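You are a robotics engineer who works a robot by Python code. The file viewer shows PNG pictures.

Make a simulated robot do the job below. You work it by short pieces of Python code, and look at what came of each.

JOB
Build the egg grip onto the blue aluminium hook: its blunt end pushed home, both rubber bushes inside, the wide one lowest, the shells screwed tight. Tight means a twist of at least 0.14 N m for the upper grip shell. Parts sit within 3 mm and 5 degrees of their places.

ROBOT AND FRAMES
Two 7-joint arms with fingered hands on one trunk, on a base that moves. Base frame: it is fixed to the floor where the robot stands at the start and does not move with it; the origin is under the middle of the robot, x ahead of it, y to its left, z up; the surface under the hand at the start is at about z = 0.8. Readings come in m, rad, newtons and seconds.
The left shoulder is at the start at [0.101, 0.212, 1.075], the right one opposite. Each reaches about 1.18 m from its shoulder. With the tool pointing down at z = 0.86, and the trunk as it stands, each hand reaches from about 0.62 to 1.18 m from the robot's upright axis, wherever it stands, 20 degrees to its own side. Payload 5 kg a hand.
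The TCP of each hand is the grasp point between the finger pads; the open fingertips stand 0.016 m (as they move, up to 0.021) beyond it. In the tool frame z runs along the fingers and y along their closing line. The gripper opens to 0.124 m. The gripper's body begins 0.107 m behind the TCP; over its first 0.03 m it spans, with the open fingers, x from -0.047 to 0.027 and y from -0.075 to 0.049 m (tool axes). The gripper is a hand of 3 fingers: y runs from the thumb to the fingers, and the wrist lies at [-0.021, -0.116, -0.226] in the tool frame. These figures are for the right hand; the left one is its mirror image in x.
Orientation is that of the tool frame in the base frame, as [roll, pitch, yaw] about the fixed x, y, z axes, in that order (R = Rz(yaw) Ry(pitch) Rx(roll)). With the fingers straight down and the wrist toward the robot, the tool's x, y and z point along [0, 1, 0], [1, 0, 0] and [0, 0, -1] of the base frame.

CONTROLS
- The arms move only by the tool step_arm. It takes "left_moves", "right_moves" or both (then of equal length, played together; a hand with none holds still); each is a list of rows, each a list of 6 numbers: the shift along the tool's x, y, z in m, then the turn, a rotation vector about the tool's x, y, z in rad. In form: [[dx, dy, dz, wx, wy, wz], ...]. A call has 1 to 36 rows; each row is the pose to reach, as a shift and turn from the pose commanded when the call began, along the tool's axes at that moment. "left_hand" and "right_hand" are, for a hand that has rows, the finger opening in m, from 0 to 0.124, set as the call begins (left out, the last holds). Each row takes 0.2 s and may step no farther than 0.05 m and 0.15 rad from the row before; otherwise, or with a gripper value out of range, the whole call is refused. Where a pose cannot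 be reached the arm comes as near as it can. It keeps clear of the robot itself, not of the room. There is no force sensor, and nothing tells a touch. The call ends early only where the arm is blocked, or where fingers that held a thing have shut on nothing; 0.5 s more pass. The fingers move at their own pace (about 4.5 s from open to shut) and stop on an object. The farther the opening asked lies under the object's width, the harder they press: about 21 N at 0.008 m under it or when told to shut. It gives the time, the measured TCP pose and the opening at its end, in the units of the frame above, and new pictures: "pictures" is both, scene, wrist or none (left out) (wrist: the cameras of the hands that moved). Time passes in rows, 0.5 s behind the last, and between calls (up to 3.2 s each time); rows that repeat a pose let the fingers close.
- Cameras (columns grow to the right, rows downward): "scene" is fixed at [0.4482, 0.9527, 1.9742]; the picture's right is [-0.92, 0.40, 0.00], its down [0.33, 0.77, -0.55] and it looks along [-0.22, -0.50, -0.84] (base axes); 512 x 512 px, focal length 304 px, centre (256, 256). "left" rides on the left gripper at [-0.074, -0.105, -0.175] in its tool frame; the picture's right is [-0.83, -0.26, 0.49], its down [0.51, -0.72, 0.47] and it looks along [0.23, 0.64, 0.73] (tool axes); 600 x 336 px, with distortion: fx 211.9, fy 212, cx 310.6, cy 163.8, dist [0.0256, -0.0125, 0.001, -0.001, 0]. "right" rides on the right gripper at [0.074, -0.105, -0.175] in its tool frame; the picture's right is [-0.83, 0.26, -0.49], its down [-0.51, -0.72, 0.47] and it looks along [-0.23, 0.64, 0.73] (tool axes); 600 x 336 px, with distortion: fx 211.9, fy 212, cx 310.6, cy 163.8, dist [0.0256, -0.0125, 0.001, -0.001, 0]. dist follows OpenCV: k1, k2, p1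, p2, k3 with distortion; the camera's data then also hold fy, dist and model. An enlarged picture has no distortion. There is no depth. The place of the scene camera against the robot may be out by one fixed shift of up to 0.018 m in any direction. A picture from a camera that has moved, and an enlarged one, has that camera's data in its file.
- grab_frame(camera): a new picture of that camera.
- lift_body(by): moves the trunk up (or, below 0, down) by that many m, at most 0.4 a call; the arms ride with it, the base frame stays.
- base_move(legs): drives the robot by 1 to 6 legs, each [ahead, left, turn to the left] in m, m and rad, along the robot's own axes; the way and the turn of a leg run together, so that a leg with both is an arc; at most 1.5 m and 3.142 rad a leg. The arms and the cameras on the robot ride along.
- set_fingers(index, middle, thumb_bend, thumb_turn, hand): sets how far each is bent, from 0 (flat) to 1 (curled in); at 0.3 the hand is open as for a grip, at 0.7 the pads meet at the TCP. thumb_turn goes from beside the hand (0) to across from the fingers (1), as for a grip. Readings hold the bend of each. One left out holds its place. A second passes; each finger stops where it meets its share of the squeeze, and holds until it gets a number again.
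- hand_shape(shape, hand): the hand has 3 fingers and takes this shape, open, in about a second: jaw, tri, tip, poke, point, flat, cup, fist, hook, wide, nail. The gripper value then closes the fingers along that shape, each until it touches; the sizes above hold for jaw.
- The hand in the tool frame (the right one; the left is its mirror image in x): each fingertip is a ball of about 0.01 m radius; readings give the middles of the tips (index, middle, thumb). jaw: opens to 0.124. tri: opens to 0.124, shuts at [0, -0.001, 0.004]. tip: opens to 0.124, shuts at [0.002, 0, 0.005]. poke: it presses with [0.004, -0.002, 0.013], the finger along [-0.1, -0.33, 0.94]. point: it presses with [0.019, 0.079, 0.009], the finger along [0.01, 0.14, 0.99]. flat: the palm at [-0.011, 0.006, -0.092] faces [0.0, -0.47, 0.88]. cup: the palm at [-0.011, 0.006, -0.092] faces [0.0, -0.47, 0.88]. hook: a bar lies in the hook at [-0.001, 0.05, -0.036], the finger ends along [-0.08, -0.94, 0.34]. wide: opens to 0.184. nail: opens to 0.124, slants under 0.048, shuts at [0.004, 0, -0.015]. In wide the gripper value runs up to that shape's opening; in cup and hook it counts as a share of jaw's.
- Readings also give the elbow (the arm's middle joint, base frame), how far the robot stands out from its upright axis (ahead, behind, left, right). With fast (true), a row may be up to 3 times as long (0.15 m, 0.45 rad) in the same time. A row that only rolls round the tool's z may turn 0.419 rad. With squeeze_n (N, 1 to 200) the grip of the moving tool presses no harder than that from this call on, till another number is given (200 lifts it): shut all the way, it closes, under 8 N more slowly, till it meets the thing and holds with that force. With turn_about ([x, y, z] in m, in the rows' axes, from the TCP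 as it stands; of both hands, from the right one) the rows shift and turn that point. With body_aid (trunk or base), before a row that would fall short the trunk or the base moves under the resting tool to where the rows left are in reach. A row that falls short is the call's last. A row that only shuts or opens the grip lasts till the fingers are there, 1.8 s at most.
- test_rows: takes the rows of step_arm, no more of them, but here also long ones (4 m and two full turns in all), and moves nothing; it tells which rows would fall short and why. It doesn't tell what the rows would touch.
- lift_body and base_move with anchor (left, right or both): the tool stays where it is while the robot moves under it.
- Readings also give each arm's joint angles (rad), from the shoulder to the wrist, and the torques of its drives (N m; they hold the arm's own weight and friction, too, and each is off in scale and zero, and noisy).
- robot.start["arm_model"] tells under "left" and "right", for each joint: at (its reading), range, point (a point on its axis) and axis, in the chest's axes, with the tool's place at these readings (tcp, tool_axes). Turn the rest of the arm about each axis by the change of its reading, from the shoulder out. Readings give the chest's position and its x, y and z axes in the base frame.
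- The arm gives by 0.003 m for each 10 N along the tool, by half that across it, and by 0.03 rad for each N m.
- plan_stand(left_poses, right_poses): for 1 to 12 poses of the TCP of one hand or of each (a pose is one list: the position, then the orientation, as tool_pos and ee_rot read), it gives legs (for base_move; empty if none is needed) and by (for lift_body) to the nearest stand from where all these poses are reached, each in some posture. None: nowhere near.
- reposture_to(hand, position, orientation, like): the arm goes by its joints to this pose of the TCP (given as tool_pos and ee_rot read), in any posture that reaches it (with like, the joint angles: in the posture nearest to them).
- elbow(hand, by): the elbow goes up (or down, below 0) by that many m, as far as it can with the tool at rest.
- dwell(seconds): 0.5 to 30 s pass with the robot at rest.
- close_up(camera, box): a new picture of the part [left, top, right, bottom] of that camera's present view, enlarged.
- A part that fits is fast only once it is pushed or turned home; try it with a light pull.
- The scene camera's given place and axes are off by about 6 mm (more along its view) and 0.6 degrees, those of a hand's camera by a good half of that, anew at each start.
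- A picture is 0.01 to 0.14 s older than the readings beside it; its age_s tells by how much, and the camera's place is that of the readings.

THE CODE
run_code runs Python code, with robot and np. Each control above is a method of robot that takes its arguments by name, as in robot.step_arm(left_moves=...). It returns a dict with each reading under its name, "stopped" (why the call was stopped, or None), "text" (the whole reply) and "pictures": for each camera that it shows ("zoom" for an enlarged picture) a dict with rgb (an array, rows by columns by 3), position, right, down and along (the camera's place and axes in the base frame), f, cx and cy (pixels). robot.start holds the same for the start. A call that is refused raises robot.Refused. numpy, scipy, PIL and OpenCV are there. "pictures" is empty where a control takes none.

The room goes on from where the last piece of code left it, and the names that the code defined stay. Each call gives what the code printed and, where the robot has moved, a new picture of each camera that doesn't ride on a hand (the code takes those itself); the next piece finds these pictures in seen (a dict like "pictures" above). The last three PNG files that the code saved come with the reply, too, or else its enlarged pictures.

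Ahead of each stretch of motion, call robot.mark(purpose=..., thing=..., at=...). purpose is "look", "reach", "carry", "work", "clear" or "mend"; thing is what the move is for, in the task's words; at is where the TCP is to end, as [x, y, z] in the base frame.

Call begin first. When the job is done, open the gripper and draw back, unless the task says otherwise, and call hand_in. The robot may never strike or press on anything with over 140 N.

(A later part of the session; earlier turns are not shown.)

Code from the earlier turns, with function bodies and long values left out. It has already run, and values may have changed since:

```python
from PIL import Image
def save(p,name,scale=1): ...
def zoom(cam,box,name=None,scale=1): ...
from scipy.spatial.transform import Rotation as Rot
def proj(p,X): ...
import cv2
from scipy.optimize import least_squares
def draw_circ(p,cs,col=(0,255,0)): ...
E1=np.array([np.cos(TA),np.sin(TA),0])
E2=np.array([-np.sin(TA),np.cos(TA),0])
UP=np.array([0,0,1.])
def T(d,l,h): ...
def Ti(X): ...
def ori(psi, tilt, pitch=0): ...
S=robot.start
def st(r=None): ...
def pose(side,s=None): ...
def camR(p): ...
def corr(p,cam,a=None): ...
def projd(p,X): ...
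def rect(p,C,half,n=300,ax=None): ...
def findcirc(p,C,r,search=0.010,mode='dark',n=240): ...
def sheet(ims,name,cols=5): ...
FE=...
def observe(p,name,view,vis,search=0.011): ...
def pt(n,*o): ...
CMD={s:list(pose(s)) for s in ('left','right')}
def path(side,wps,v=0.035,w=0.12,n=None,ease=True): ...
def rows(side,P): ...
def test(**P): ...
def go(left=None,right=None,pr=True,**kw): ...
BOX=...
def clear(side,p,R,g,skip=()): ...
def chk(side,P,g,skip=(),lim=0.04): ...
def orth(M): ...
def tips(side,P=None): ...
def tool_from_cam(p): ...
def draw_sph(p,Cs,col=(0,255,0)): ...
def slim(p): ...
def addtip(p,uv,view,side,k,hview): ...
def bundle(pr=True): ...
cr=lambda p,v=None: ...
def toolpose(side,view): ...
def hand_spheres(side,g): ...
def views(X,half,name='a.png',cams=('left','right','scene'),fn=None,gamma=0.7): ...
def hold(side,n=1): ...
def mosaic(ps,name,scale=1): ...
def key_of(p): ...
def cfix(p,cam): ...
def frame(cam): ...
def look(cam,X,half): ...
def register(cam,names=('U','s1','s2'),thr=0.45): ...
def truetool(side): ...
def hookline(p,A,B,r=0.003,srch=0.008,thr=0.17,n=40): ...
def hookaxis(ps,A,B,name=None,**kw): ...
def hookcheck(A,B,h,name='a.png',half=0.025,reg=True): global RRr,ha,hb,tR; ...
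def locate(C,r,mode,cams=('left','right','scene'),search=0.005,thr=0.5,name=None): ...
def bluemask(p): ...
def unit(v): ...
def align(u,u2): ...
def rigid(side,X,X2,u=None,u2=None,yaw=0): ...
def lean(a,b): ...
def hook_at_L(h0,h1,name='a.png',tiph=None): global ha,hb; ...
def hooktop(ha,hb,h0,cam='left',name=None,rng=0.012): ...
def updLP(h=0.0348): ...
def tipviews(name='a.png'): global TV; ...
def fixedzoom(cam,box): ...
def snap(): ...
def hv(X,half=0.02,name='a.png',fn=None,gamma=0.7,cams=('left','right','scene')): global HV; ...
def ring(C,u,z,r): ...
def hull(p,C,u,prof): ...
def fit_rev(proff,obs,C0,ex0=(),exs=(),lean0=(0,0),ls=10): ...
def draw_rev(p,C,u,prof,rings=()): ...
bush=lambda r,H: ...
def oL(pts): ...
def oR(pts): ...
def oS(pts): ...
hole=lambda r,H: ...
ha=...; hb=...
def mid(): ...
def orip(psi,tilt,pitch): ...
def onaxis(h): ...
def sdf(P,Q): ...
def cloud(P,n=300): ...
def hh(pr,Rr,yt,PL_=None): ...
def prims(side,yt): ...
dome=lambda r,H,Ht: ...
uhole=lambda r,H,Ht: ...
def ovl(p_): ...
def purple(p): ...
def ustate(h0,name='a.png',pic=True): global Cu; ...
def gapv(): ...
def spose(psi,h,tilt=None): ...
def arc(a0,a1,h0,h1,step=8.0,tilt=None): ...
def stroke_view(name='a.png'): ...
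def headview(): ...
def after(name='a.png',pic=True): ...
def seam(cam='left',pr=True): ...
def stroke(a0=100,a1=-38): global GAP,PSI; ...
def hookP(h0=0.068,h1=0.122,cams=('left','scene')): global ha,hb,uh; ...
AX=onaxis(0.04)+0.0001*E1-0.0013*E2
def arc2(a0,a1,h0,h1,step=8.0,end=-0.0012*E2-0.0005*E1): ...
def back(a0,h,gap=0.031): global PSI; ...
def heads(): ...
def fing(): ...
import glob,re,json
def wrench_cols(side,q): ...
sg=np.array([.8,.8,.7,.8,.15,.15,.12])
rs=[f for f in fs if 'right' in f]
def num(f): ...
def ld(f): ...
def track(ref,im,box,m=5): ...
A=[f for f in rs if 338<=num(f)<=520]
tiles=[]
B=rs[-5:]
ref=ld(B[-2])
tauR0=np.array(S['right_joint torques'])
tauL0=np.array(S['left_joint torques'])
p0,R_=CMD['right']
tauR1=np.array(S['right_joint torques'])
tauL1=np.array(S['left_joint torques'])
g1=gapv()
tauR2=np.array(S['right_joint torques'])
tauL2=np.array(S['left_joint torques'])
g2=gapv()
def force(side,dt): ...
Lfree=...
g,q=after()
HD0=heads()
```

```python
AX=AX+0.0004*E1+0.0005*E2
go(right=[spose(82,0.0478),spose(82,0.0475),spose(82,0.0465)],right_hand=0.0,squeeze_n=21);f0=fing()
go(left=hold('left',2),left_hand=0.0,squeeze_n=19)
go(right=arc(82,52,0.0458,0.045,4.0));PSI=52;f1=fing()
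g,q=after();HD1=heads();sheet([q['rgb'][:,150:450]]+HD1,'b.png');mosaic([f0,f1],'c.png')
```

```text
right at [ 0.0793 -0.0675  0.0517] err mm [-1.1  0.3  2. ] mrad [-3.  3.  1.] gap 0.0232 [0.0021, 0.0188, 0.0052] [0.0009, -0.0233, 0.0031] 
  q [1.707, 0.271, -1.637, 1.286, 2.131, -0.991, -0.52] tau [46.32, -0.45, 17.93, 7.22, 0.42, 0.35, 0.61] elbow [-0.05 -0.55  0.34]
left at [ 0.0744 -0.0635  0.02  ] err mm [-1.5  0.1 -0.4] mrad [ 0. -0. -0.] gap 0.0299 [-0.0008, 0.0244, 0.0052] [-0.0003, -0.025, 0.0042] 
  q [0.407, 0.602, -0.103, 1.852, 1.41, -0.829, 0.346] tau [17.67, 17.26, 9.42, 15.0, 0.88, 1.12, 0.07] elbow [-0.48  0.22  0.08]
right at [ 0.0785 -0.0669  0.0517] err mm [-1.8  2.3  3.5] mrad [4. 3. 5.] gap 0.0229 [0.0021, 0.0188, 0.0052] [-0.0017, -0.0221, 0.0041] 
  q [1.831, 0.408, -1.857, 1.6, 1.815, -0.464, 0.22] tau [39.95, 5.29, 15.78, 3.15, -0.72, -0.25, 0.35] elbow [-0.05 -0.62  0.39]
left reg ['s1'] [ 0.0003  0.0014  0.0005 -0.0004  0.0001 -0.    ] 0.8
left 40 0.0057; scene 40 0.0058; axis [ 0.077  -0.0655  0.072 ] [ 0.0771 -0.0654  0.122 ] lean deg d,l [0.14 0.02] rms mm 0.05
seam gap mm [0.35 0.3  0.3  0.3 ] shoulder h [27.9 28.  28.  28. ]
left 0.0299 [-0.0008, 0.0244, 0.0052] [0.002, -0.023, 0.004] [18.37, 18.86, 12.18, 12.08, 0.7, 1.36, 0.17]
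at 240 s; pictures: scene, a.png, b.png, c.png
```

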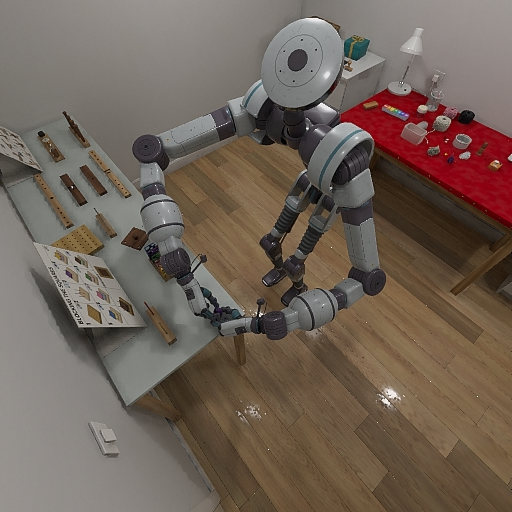

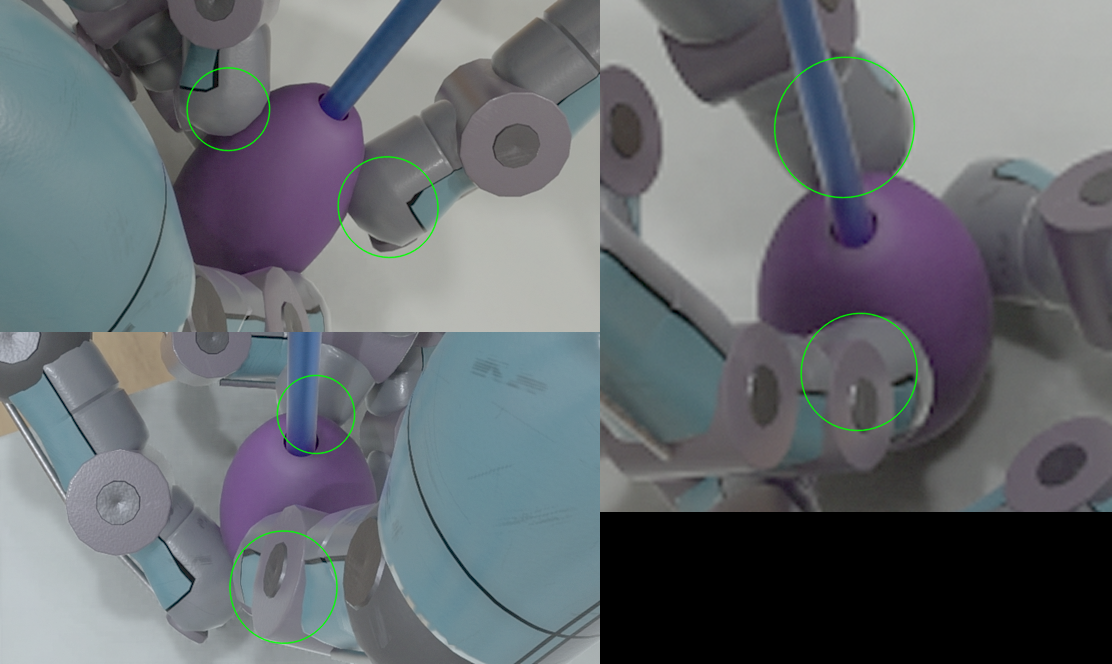

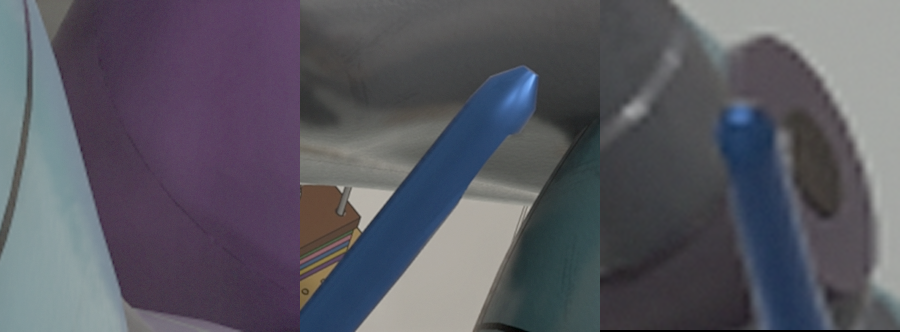

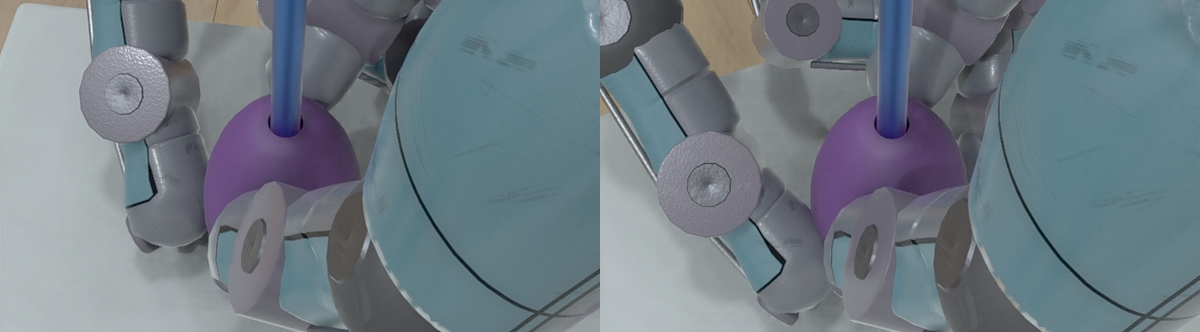

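```python
PTS={'left':[FE['s1'][0],T(.3278,-.2112,0.001),T(.4778,-.2069,.266),T(.279,-.119,.15),T(.40,-.24,.125),T(.44,-.30,.195),T(.0625,-.3536,.107),T(.264,-.083,.03),T(.5217,.0032,0),T(.06,-.34,.005)],
     'right':[T(-.0058,-.0023,0),T(.5217,.0032,0),FE['s1'][0],T(.279,-.119,.15),T(.264,-.083,.03),T(.4778,-.2069,.266)]}
def shots(boxes=None):
    out={}
    for c_ in PTS:
        f_=frame(c_)
        for i,X in enumerate(PTS[c_]):
            if boxes is None:
                u_,v_,z_=projd(f_,X)
                if z_<=0 or not(27<u_<573 and 15<v_<321): continue
                b_=[round(u_-27),round(v_-15),round(u_+27),round(v_+15)]
            elif (c_,i) in boxes: b_=boxes[c_,i][0]
            else: continue
            out[c_,i]=(b_,fixedzoom(c_,b_))
    return out
Z0=shots();print(S['left_ee_rot'],S['right_ee_rot'])
robot.mark(purpose='clear',thing='upper grip shell',at=[float(x) for x in T(.12,-.22,.2)])
go(left=hold('left',3),right=[spose(53,0.046),spose(54.5,0.0475),spose(55,0.0485)],left_hand=0.0,right_hand=0.0,squeeze_n=7);PSI=55
go(right=hold('right',2),right_hand=0.04,squeeze_n=10)
Z1=shots(Z0);print(S['left_ee_rot'],S['right_ee_rot'])
ob=[];tl=[]
for (c_,i),(b_,p_) in Z0.items():
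    if c_!='left': continue
    a=np.asarray(p_['rgb']).astype(np.float32);b=np.asarray(Z1[c_,i][1]['rgb']).astype(np.float32)
    r_=cv2.matchTemplate(b,a[106:226,240:360],cv2.TM_CCOEFF_NORMED);_,v,_,l=cv2.minMaxLoc(r_);print(i,round(v,3),l[0]-240,l[1]-106)
    tl.append(np.asarray(p_['rgb'])[66:266,200:400])
    if v>0.96: ob.append((p_,PTS[c_][i],np.array([l[0]-240,l[1]-106])))
def f(x):
    res=[];Q=Rot.from_rotvec(x[3:]).as_matrix();c=CMD['left'][0]
    for p_,X,d in ob:
        res+=list(proj(p_,c+Q.T@(X-c-x[:3]))-proj(p_,X)-d)
    return np.r_[res,x/0.02]
s_=least_squares(f,np.zeros(6),x_scale=0.001);print('left spring-back mm,mrad',s_.x*1000,np.sqrt(np.diag(np.linalg.inv(s_.jac.T@s_.jac)))*1000,s_.fun.round(1))
sheet(tl,'b.png');g,q=after()
```

```text
[-3.141, 1.048, 1.851] [3.138, -0.528, 2.773]
left at [ 0.075  -0.0648  0.0201] err mm [-0.6 -1.  -0.3] mrad [-1.  1. -5.] gap 0.0285 [-0.0008, 0.0244, 0.0052] [0.0002, -0.0257, 0.0025] 
  q [0.41, 0.602, -0.103, 1.852, 1.414, -0.833, 0.344] tau [17.49, 19.22, 10.11, 13.82, 0.75, 1.54, 0.33] elbow [-0.47  0.22  0.08]
right at [ 0.0787 -0.068   0.0528] err mm [-1.4  1.1  1.1] mrad [ 1. -0.  3.] gap 0.0215 [0.0026, 0.0203, 0.0044] [0.0003, -0.0229, 0.0035] 
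  q [1.819, 0.403, -1.827, 1.576, 1.88, -0.517, 0.11] tau [44.8, 4.03, 20.36, 4.58, 0.02, 0.56, 0.97] elbow [-0.05 -0.62  0.38]
right at [ 0.0813 -0.0671  0.051 ] err mm [ 0.8  2.6 -0.7] mrad [-2.  1.  2.] gap 0.0385 [0.0008, 0.0295, 0.0046] [-0.0001, -0.0312, 0.0044] 
  q [1.82, 0.403, -1.833, 1.576, 1.874, -0.513, 0.119] tau [45.74, 1.44, 21.2, 6.06, 0.35, 1.09, 0.91] elbow [-0.05 -0.62  0.38]
[-3.141, 1.049, 1.858] [-3.139, -0.524, 2.819]
0 0.996 21 10
1 0.68 -57 -11
3 0.993 23 16
4 0.947 6 -3
5 0.988 22 15
6 0.989 24 19
7 0.98 21 10
8 0.981 28 12
9 0.997 18 17
left spring-back mm,mrad [0.0326 1.818  0.1305 0.3566 0.3879 8.0799] [0.1309 0.1462 0.1507 0.44   0.5561 0.5282] [ 0.1  0.3  0.  -0.4 -0.2 -0.1 -0.   0.3  0.2 -0.1  0.   0.2 -0.1 -0.1  0.   0.1  0.   0.   0.   0.4]
left reg ['s1'] [-0.0003  0.0012  0.0004 -0.0003 -0.0001 -0.    ] 0.6
left 40 0.0059; scene 40 0.0055; axis [ 0.0773 -0.0632  0.072 ] [ 0.0779 -0.0631  0.122 ] lean deg d,l [0.69 0.14] rms mm 0.07
seam gap mm [-3.65  0.35  0.3   0.35] shoulder h [31.8 28.1 28.2 28.2]
left 0.0328 [-0.0008, 0.0244, 0.0052] [-0.0003, -0.0249, 0.0034] [16.99, 16.79, 10.16, 13.98, 1.25, 1.27, 0.04]
at 243 s; pictures: scene, b.png, a.png
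```

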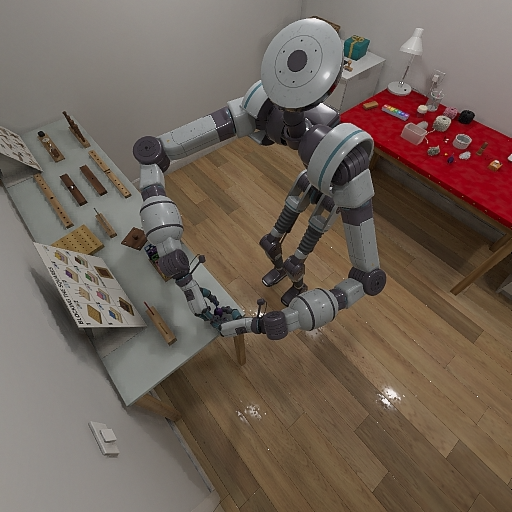

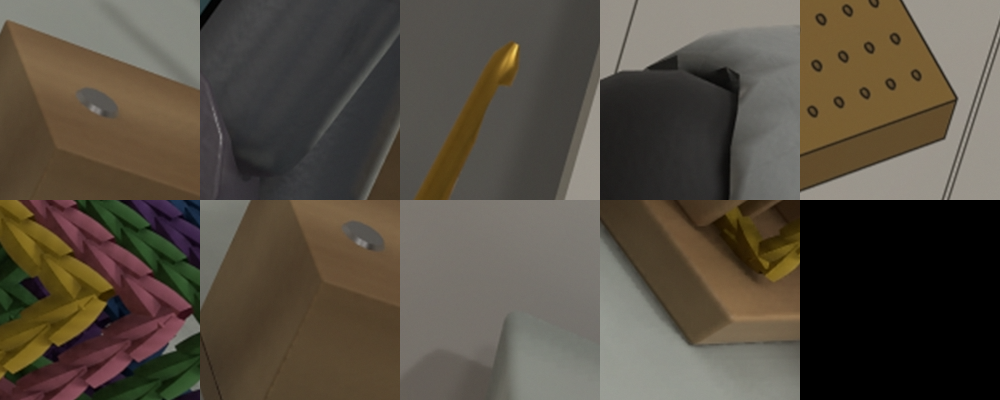

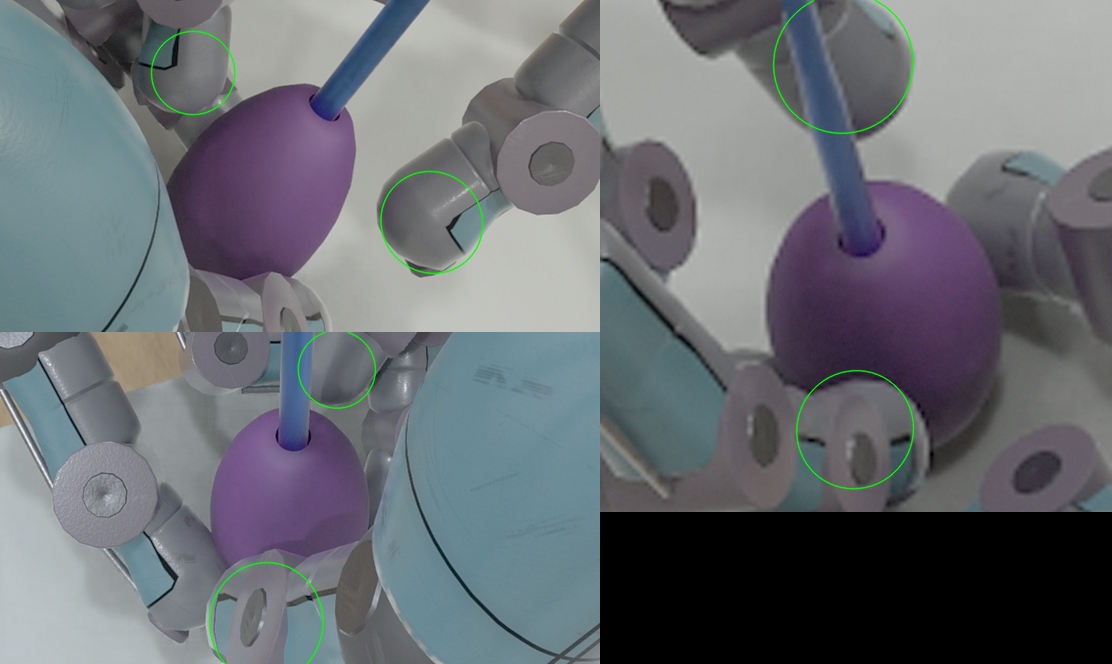

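```python
p0,R_=CMD['right'];lat=unit(np.cross(R_[:,1],-UP))
BOX['blue']=(.074,.081,-.067,-.060,0.06,.158)
PR=path('right',[(p0+UP*0.03-lat*0.004,None),(p0+UP*0.085-lat*0.04,None),(T(.12,-.20,.23),ori(30,22))],v=0.022)
chk('right',PR,0.04);print([hh(p_,R2,0.030) for p_,R2 in PR[:4]])
robot.mark(purpose='clear',thing='upper grip shell',at=[float(x) for x in PR[-1][0]])
go(right=PR)
pl,Rl=CMD['left']
robot.mark(purpose='clear',thing='lower grip shell',at=[float(x) for x in pl-Rl[:,2]*0.12+UP*0.06])
go(left=hold('left',3),left_hand=0.056,squeeze_n=10)
register('left',('s1','s2'));hookP(0.07,0.122)
hv(T(.077,-.064,.07),0.09,gamma=0.7)
```

```text
clearance {'blue': (12, 0), 'hand': (0, 0)}
['7 iDIP/ip', '14 inail/iPIP', '24 inail/ip', '39 inail/ip']
right at [ 0.1178 -0.1983  0.2307] err mm [-2.6  1.   0.7] mrad [3. 4. 5.] gap 0.0384 [0.0008, 0.0295, 0.0046] [-0.0001, -0.0312, 0.0044] 
  q [2.285, 0.649, -2.028, 1.93, 1.401, -0.527, 1.019] tau [42.33, -0.12, 22.68, 0.05, -0.16, 1.02, 0.89] elbow [-0.11 -0.73  0.57]
left at [ 0.075  -0.0644  0.0196] err mm [-0.7 -0.6 -0.8] mrad [-2. -0. -1.] gap 0.0557 [0.0002, 0.037, 0.0048] [-0.0012, -0.0395, 0.004] 
  q [0.405, 0.6, -0.103, 1.85, 1.41, -0.829, 0.344] tau [18.32, 17.51, 10.97, 14.65, 1.03, 1.38, 0.14] elbow [-0.47  0.22  0.07]
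left reg ['s1'] [-0.0003  0.0013  0.0004 -0.0003 -0.0001 -0.    ] 0.7
left 40 0.0057; scene 40 0.0054; axis [ 0.0766 -0.0638  0.07  ] [ 0.0767 -0.0637  0.122 ] lean deg d,l [0.06 0.07] rms mm 0.03
at 248 s; pictures: scene, a.png
```

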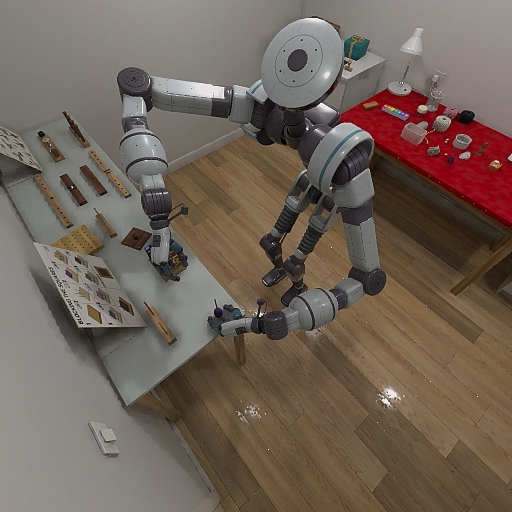

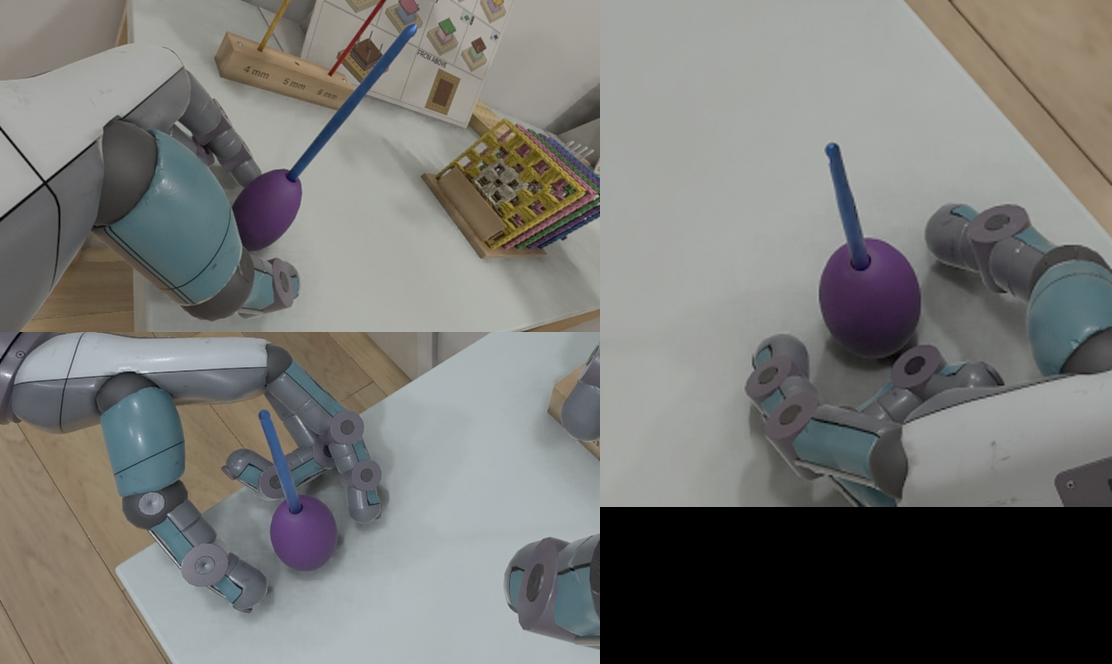

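```python
PL=path('left',[(pl-Rl[:,2]*0.05,None),(pl-Rl[:,2]*0.16+UP*0.07,None)],v=0.022)
go(left=PL,right=path('right',[(CMD['right'][0]+UP*0.03-E2*0.03,None)],n=len(PL)),left_hand=0.1,right_hand=0.09)
register('left',('s1','s2'));hookP(0.07,0.122);top,_=hooktop(ha,hb,0.156,rng=0.005)
hv(onaxis(0.03),0.04,'a.png',gamma=0.55,fn=lambda p_:draw_circ(p_,[(*onaxis(0.0277+0.0326),0.0036)]))
a=corr(zoom('scene',[30,140,270,400]),'scene');save(a,'b.png',1.8)
```

```text
left at [0.0758 0.0744 0.1697] err mm [-0.1 -0.1 -0.7] mrad [ 1.  1. -3.] gap 0.1006 [-0.0001, 0.0589, 0.0053] [0.0, -0.0606, 0.0038] 
  q [0.417, 0.824, 0.134, 1.88, 1.665, -1.002, 0.394] tau [17.71, 25.58, 13.54, 11.12, 1.23, 1.42, 0.29] elbow [-0.47  0.31  0.15]
right at [ 0.1188 -0.2289  0.2605] err mm [-1.5  0.7  0.5] mrad [ 1.  2. -2.] gap 0.0889 [-0.0002, 0.0546, 0.0052] [-0.0007, -0.056, 0.0039] 
  q [2.316, 0.714, -2.014, 1.95, 1.494, -0.559, 0.925] tau [40.78, -1.02, 21.12, -0.56, -0.24, 1.13, 0.65] elbow [-0.13 -0.75  0.58]
left reg ['s1'] [ 0.0002 -0.0002 -0.      0.0001  0.0001 -0.    ] 0.0
left 40 0.0057; scene 40 0.0054; axis [ 0.0768 -0.0633  0.07  ] [ 0.0769 -0.0631  0.122 ] lean deg d,l [0.13 0.24] rms mm 0.02
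hook top [ 0.077  -0.063   0.1575]
at 251 s; pictures: scene, a.png, b.png
```

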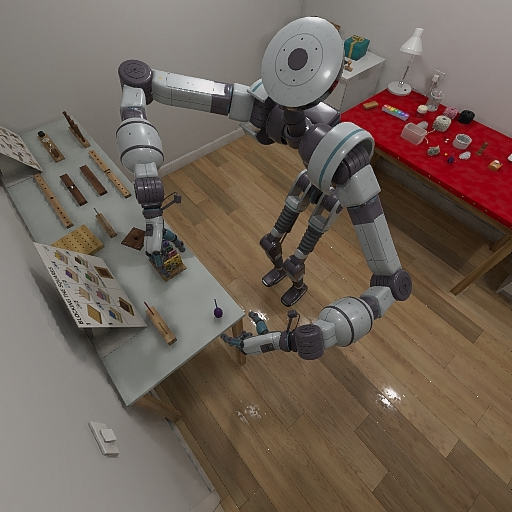

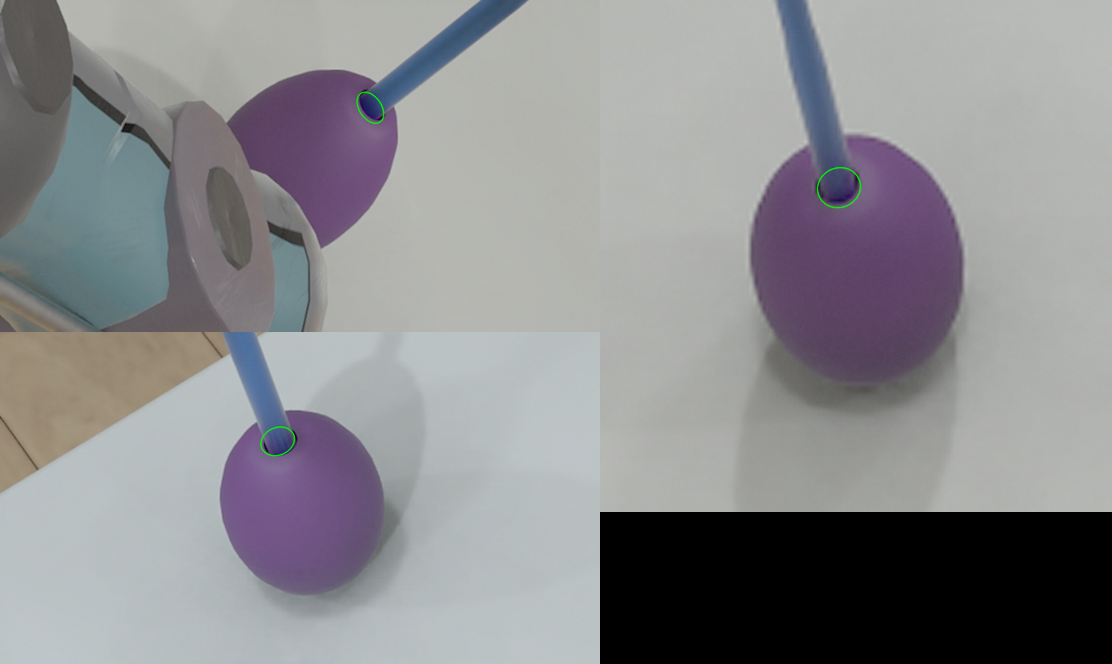

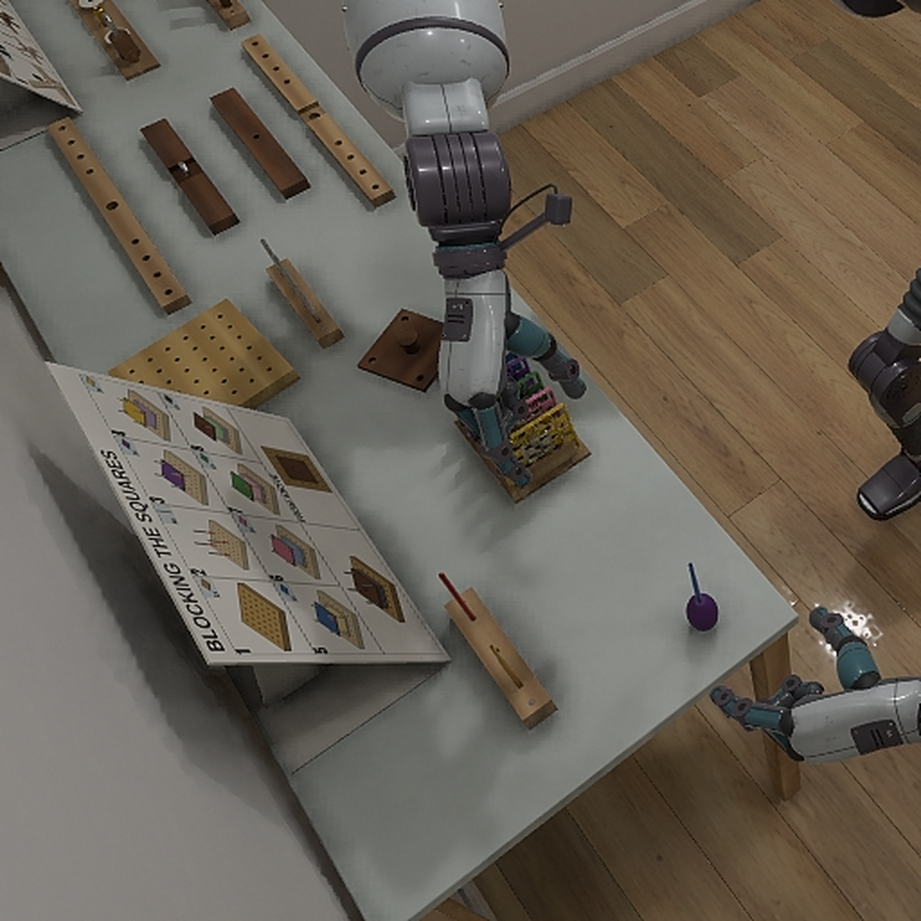

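Request:
hand_in()

```text
Handed in.
```

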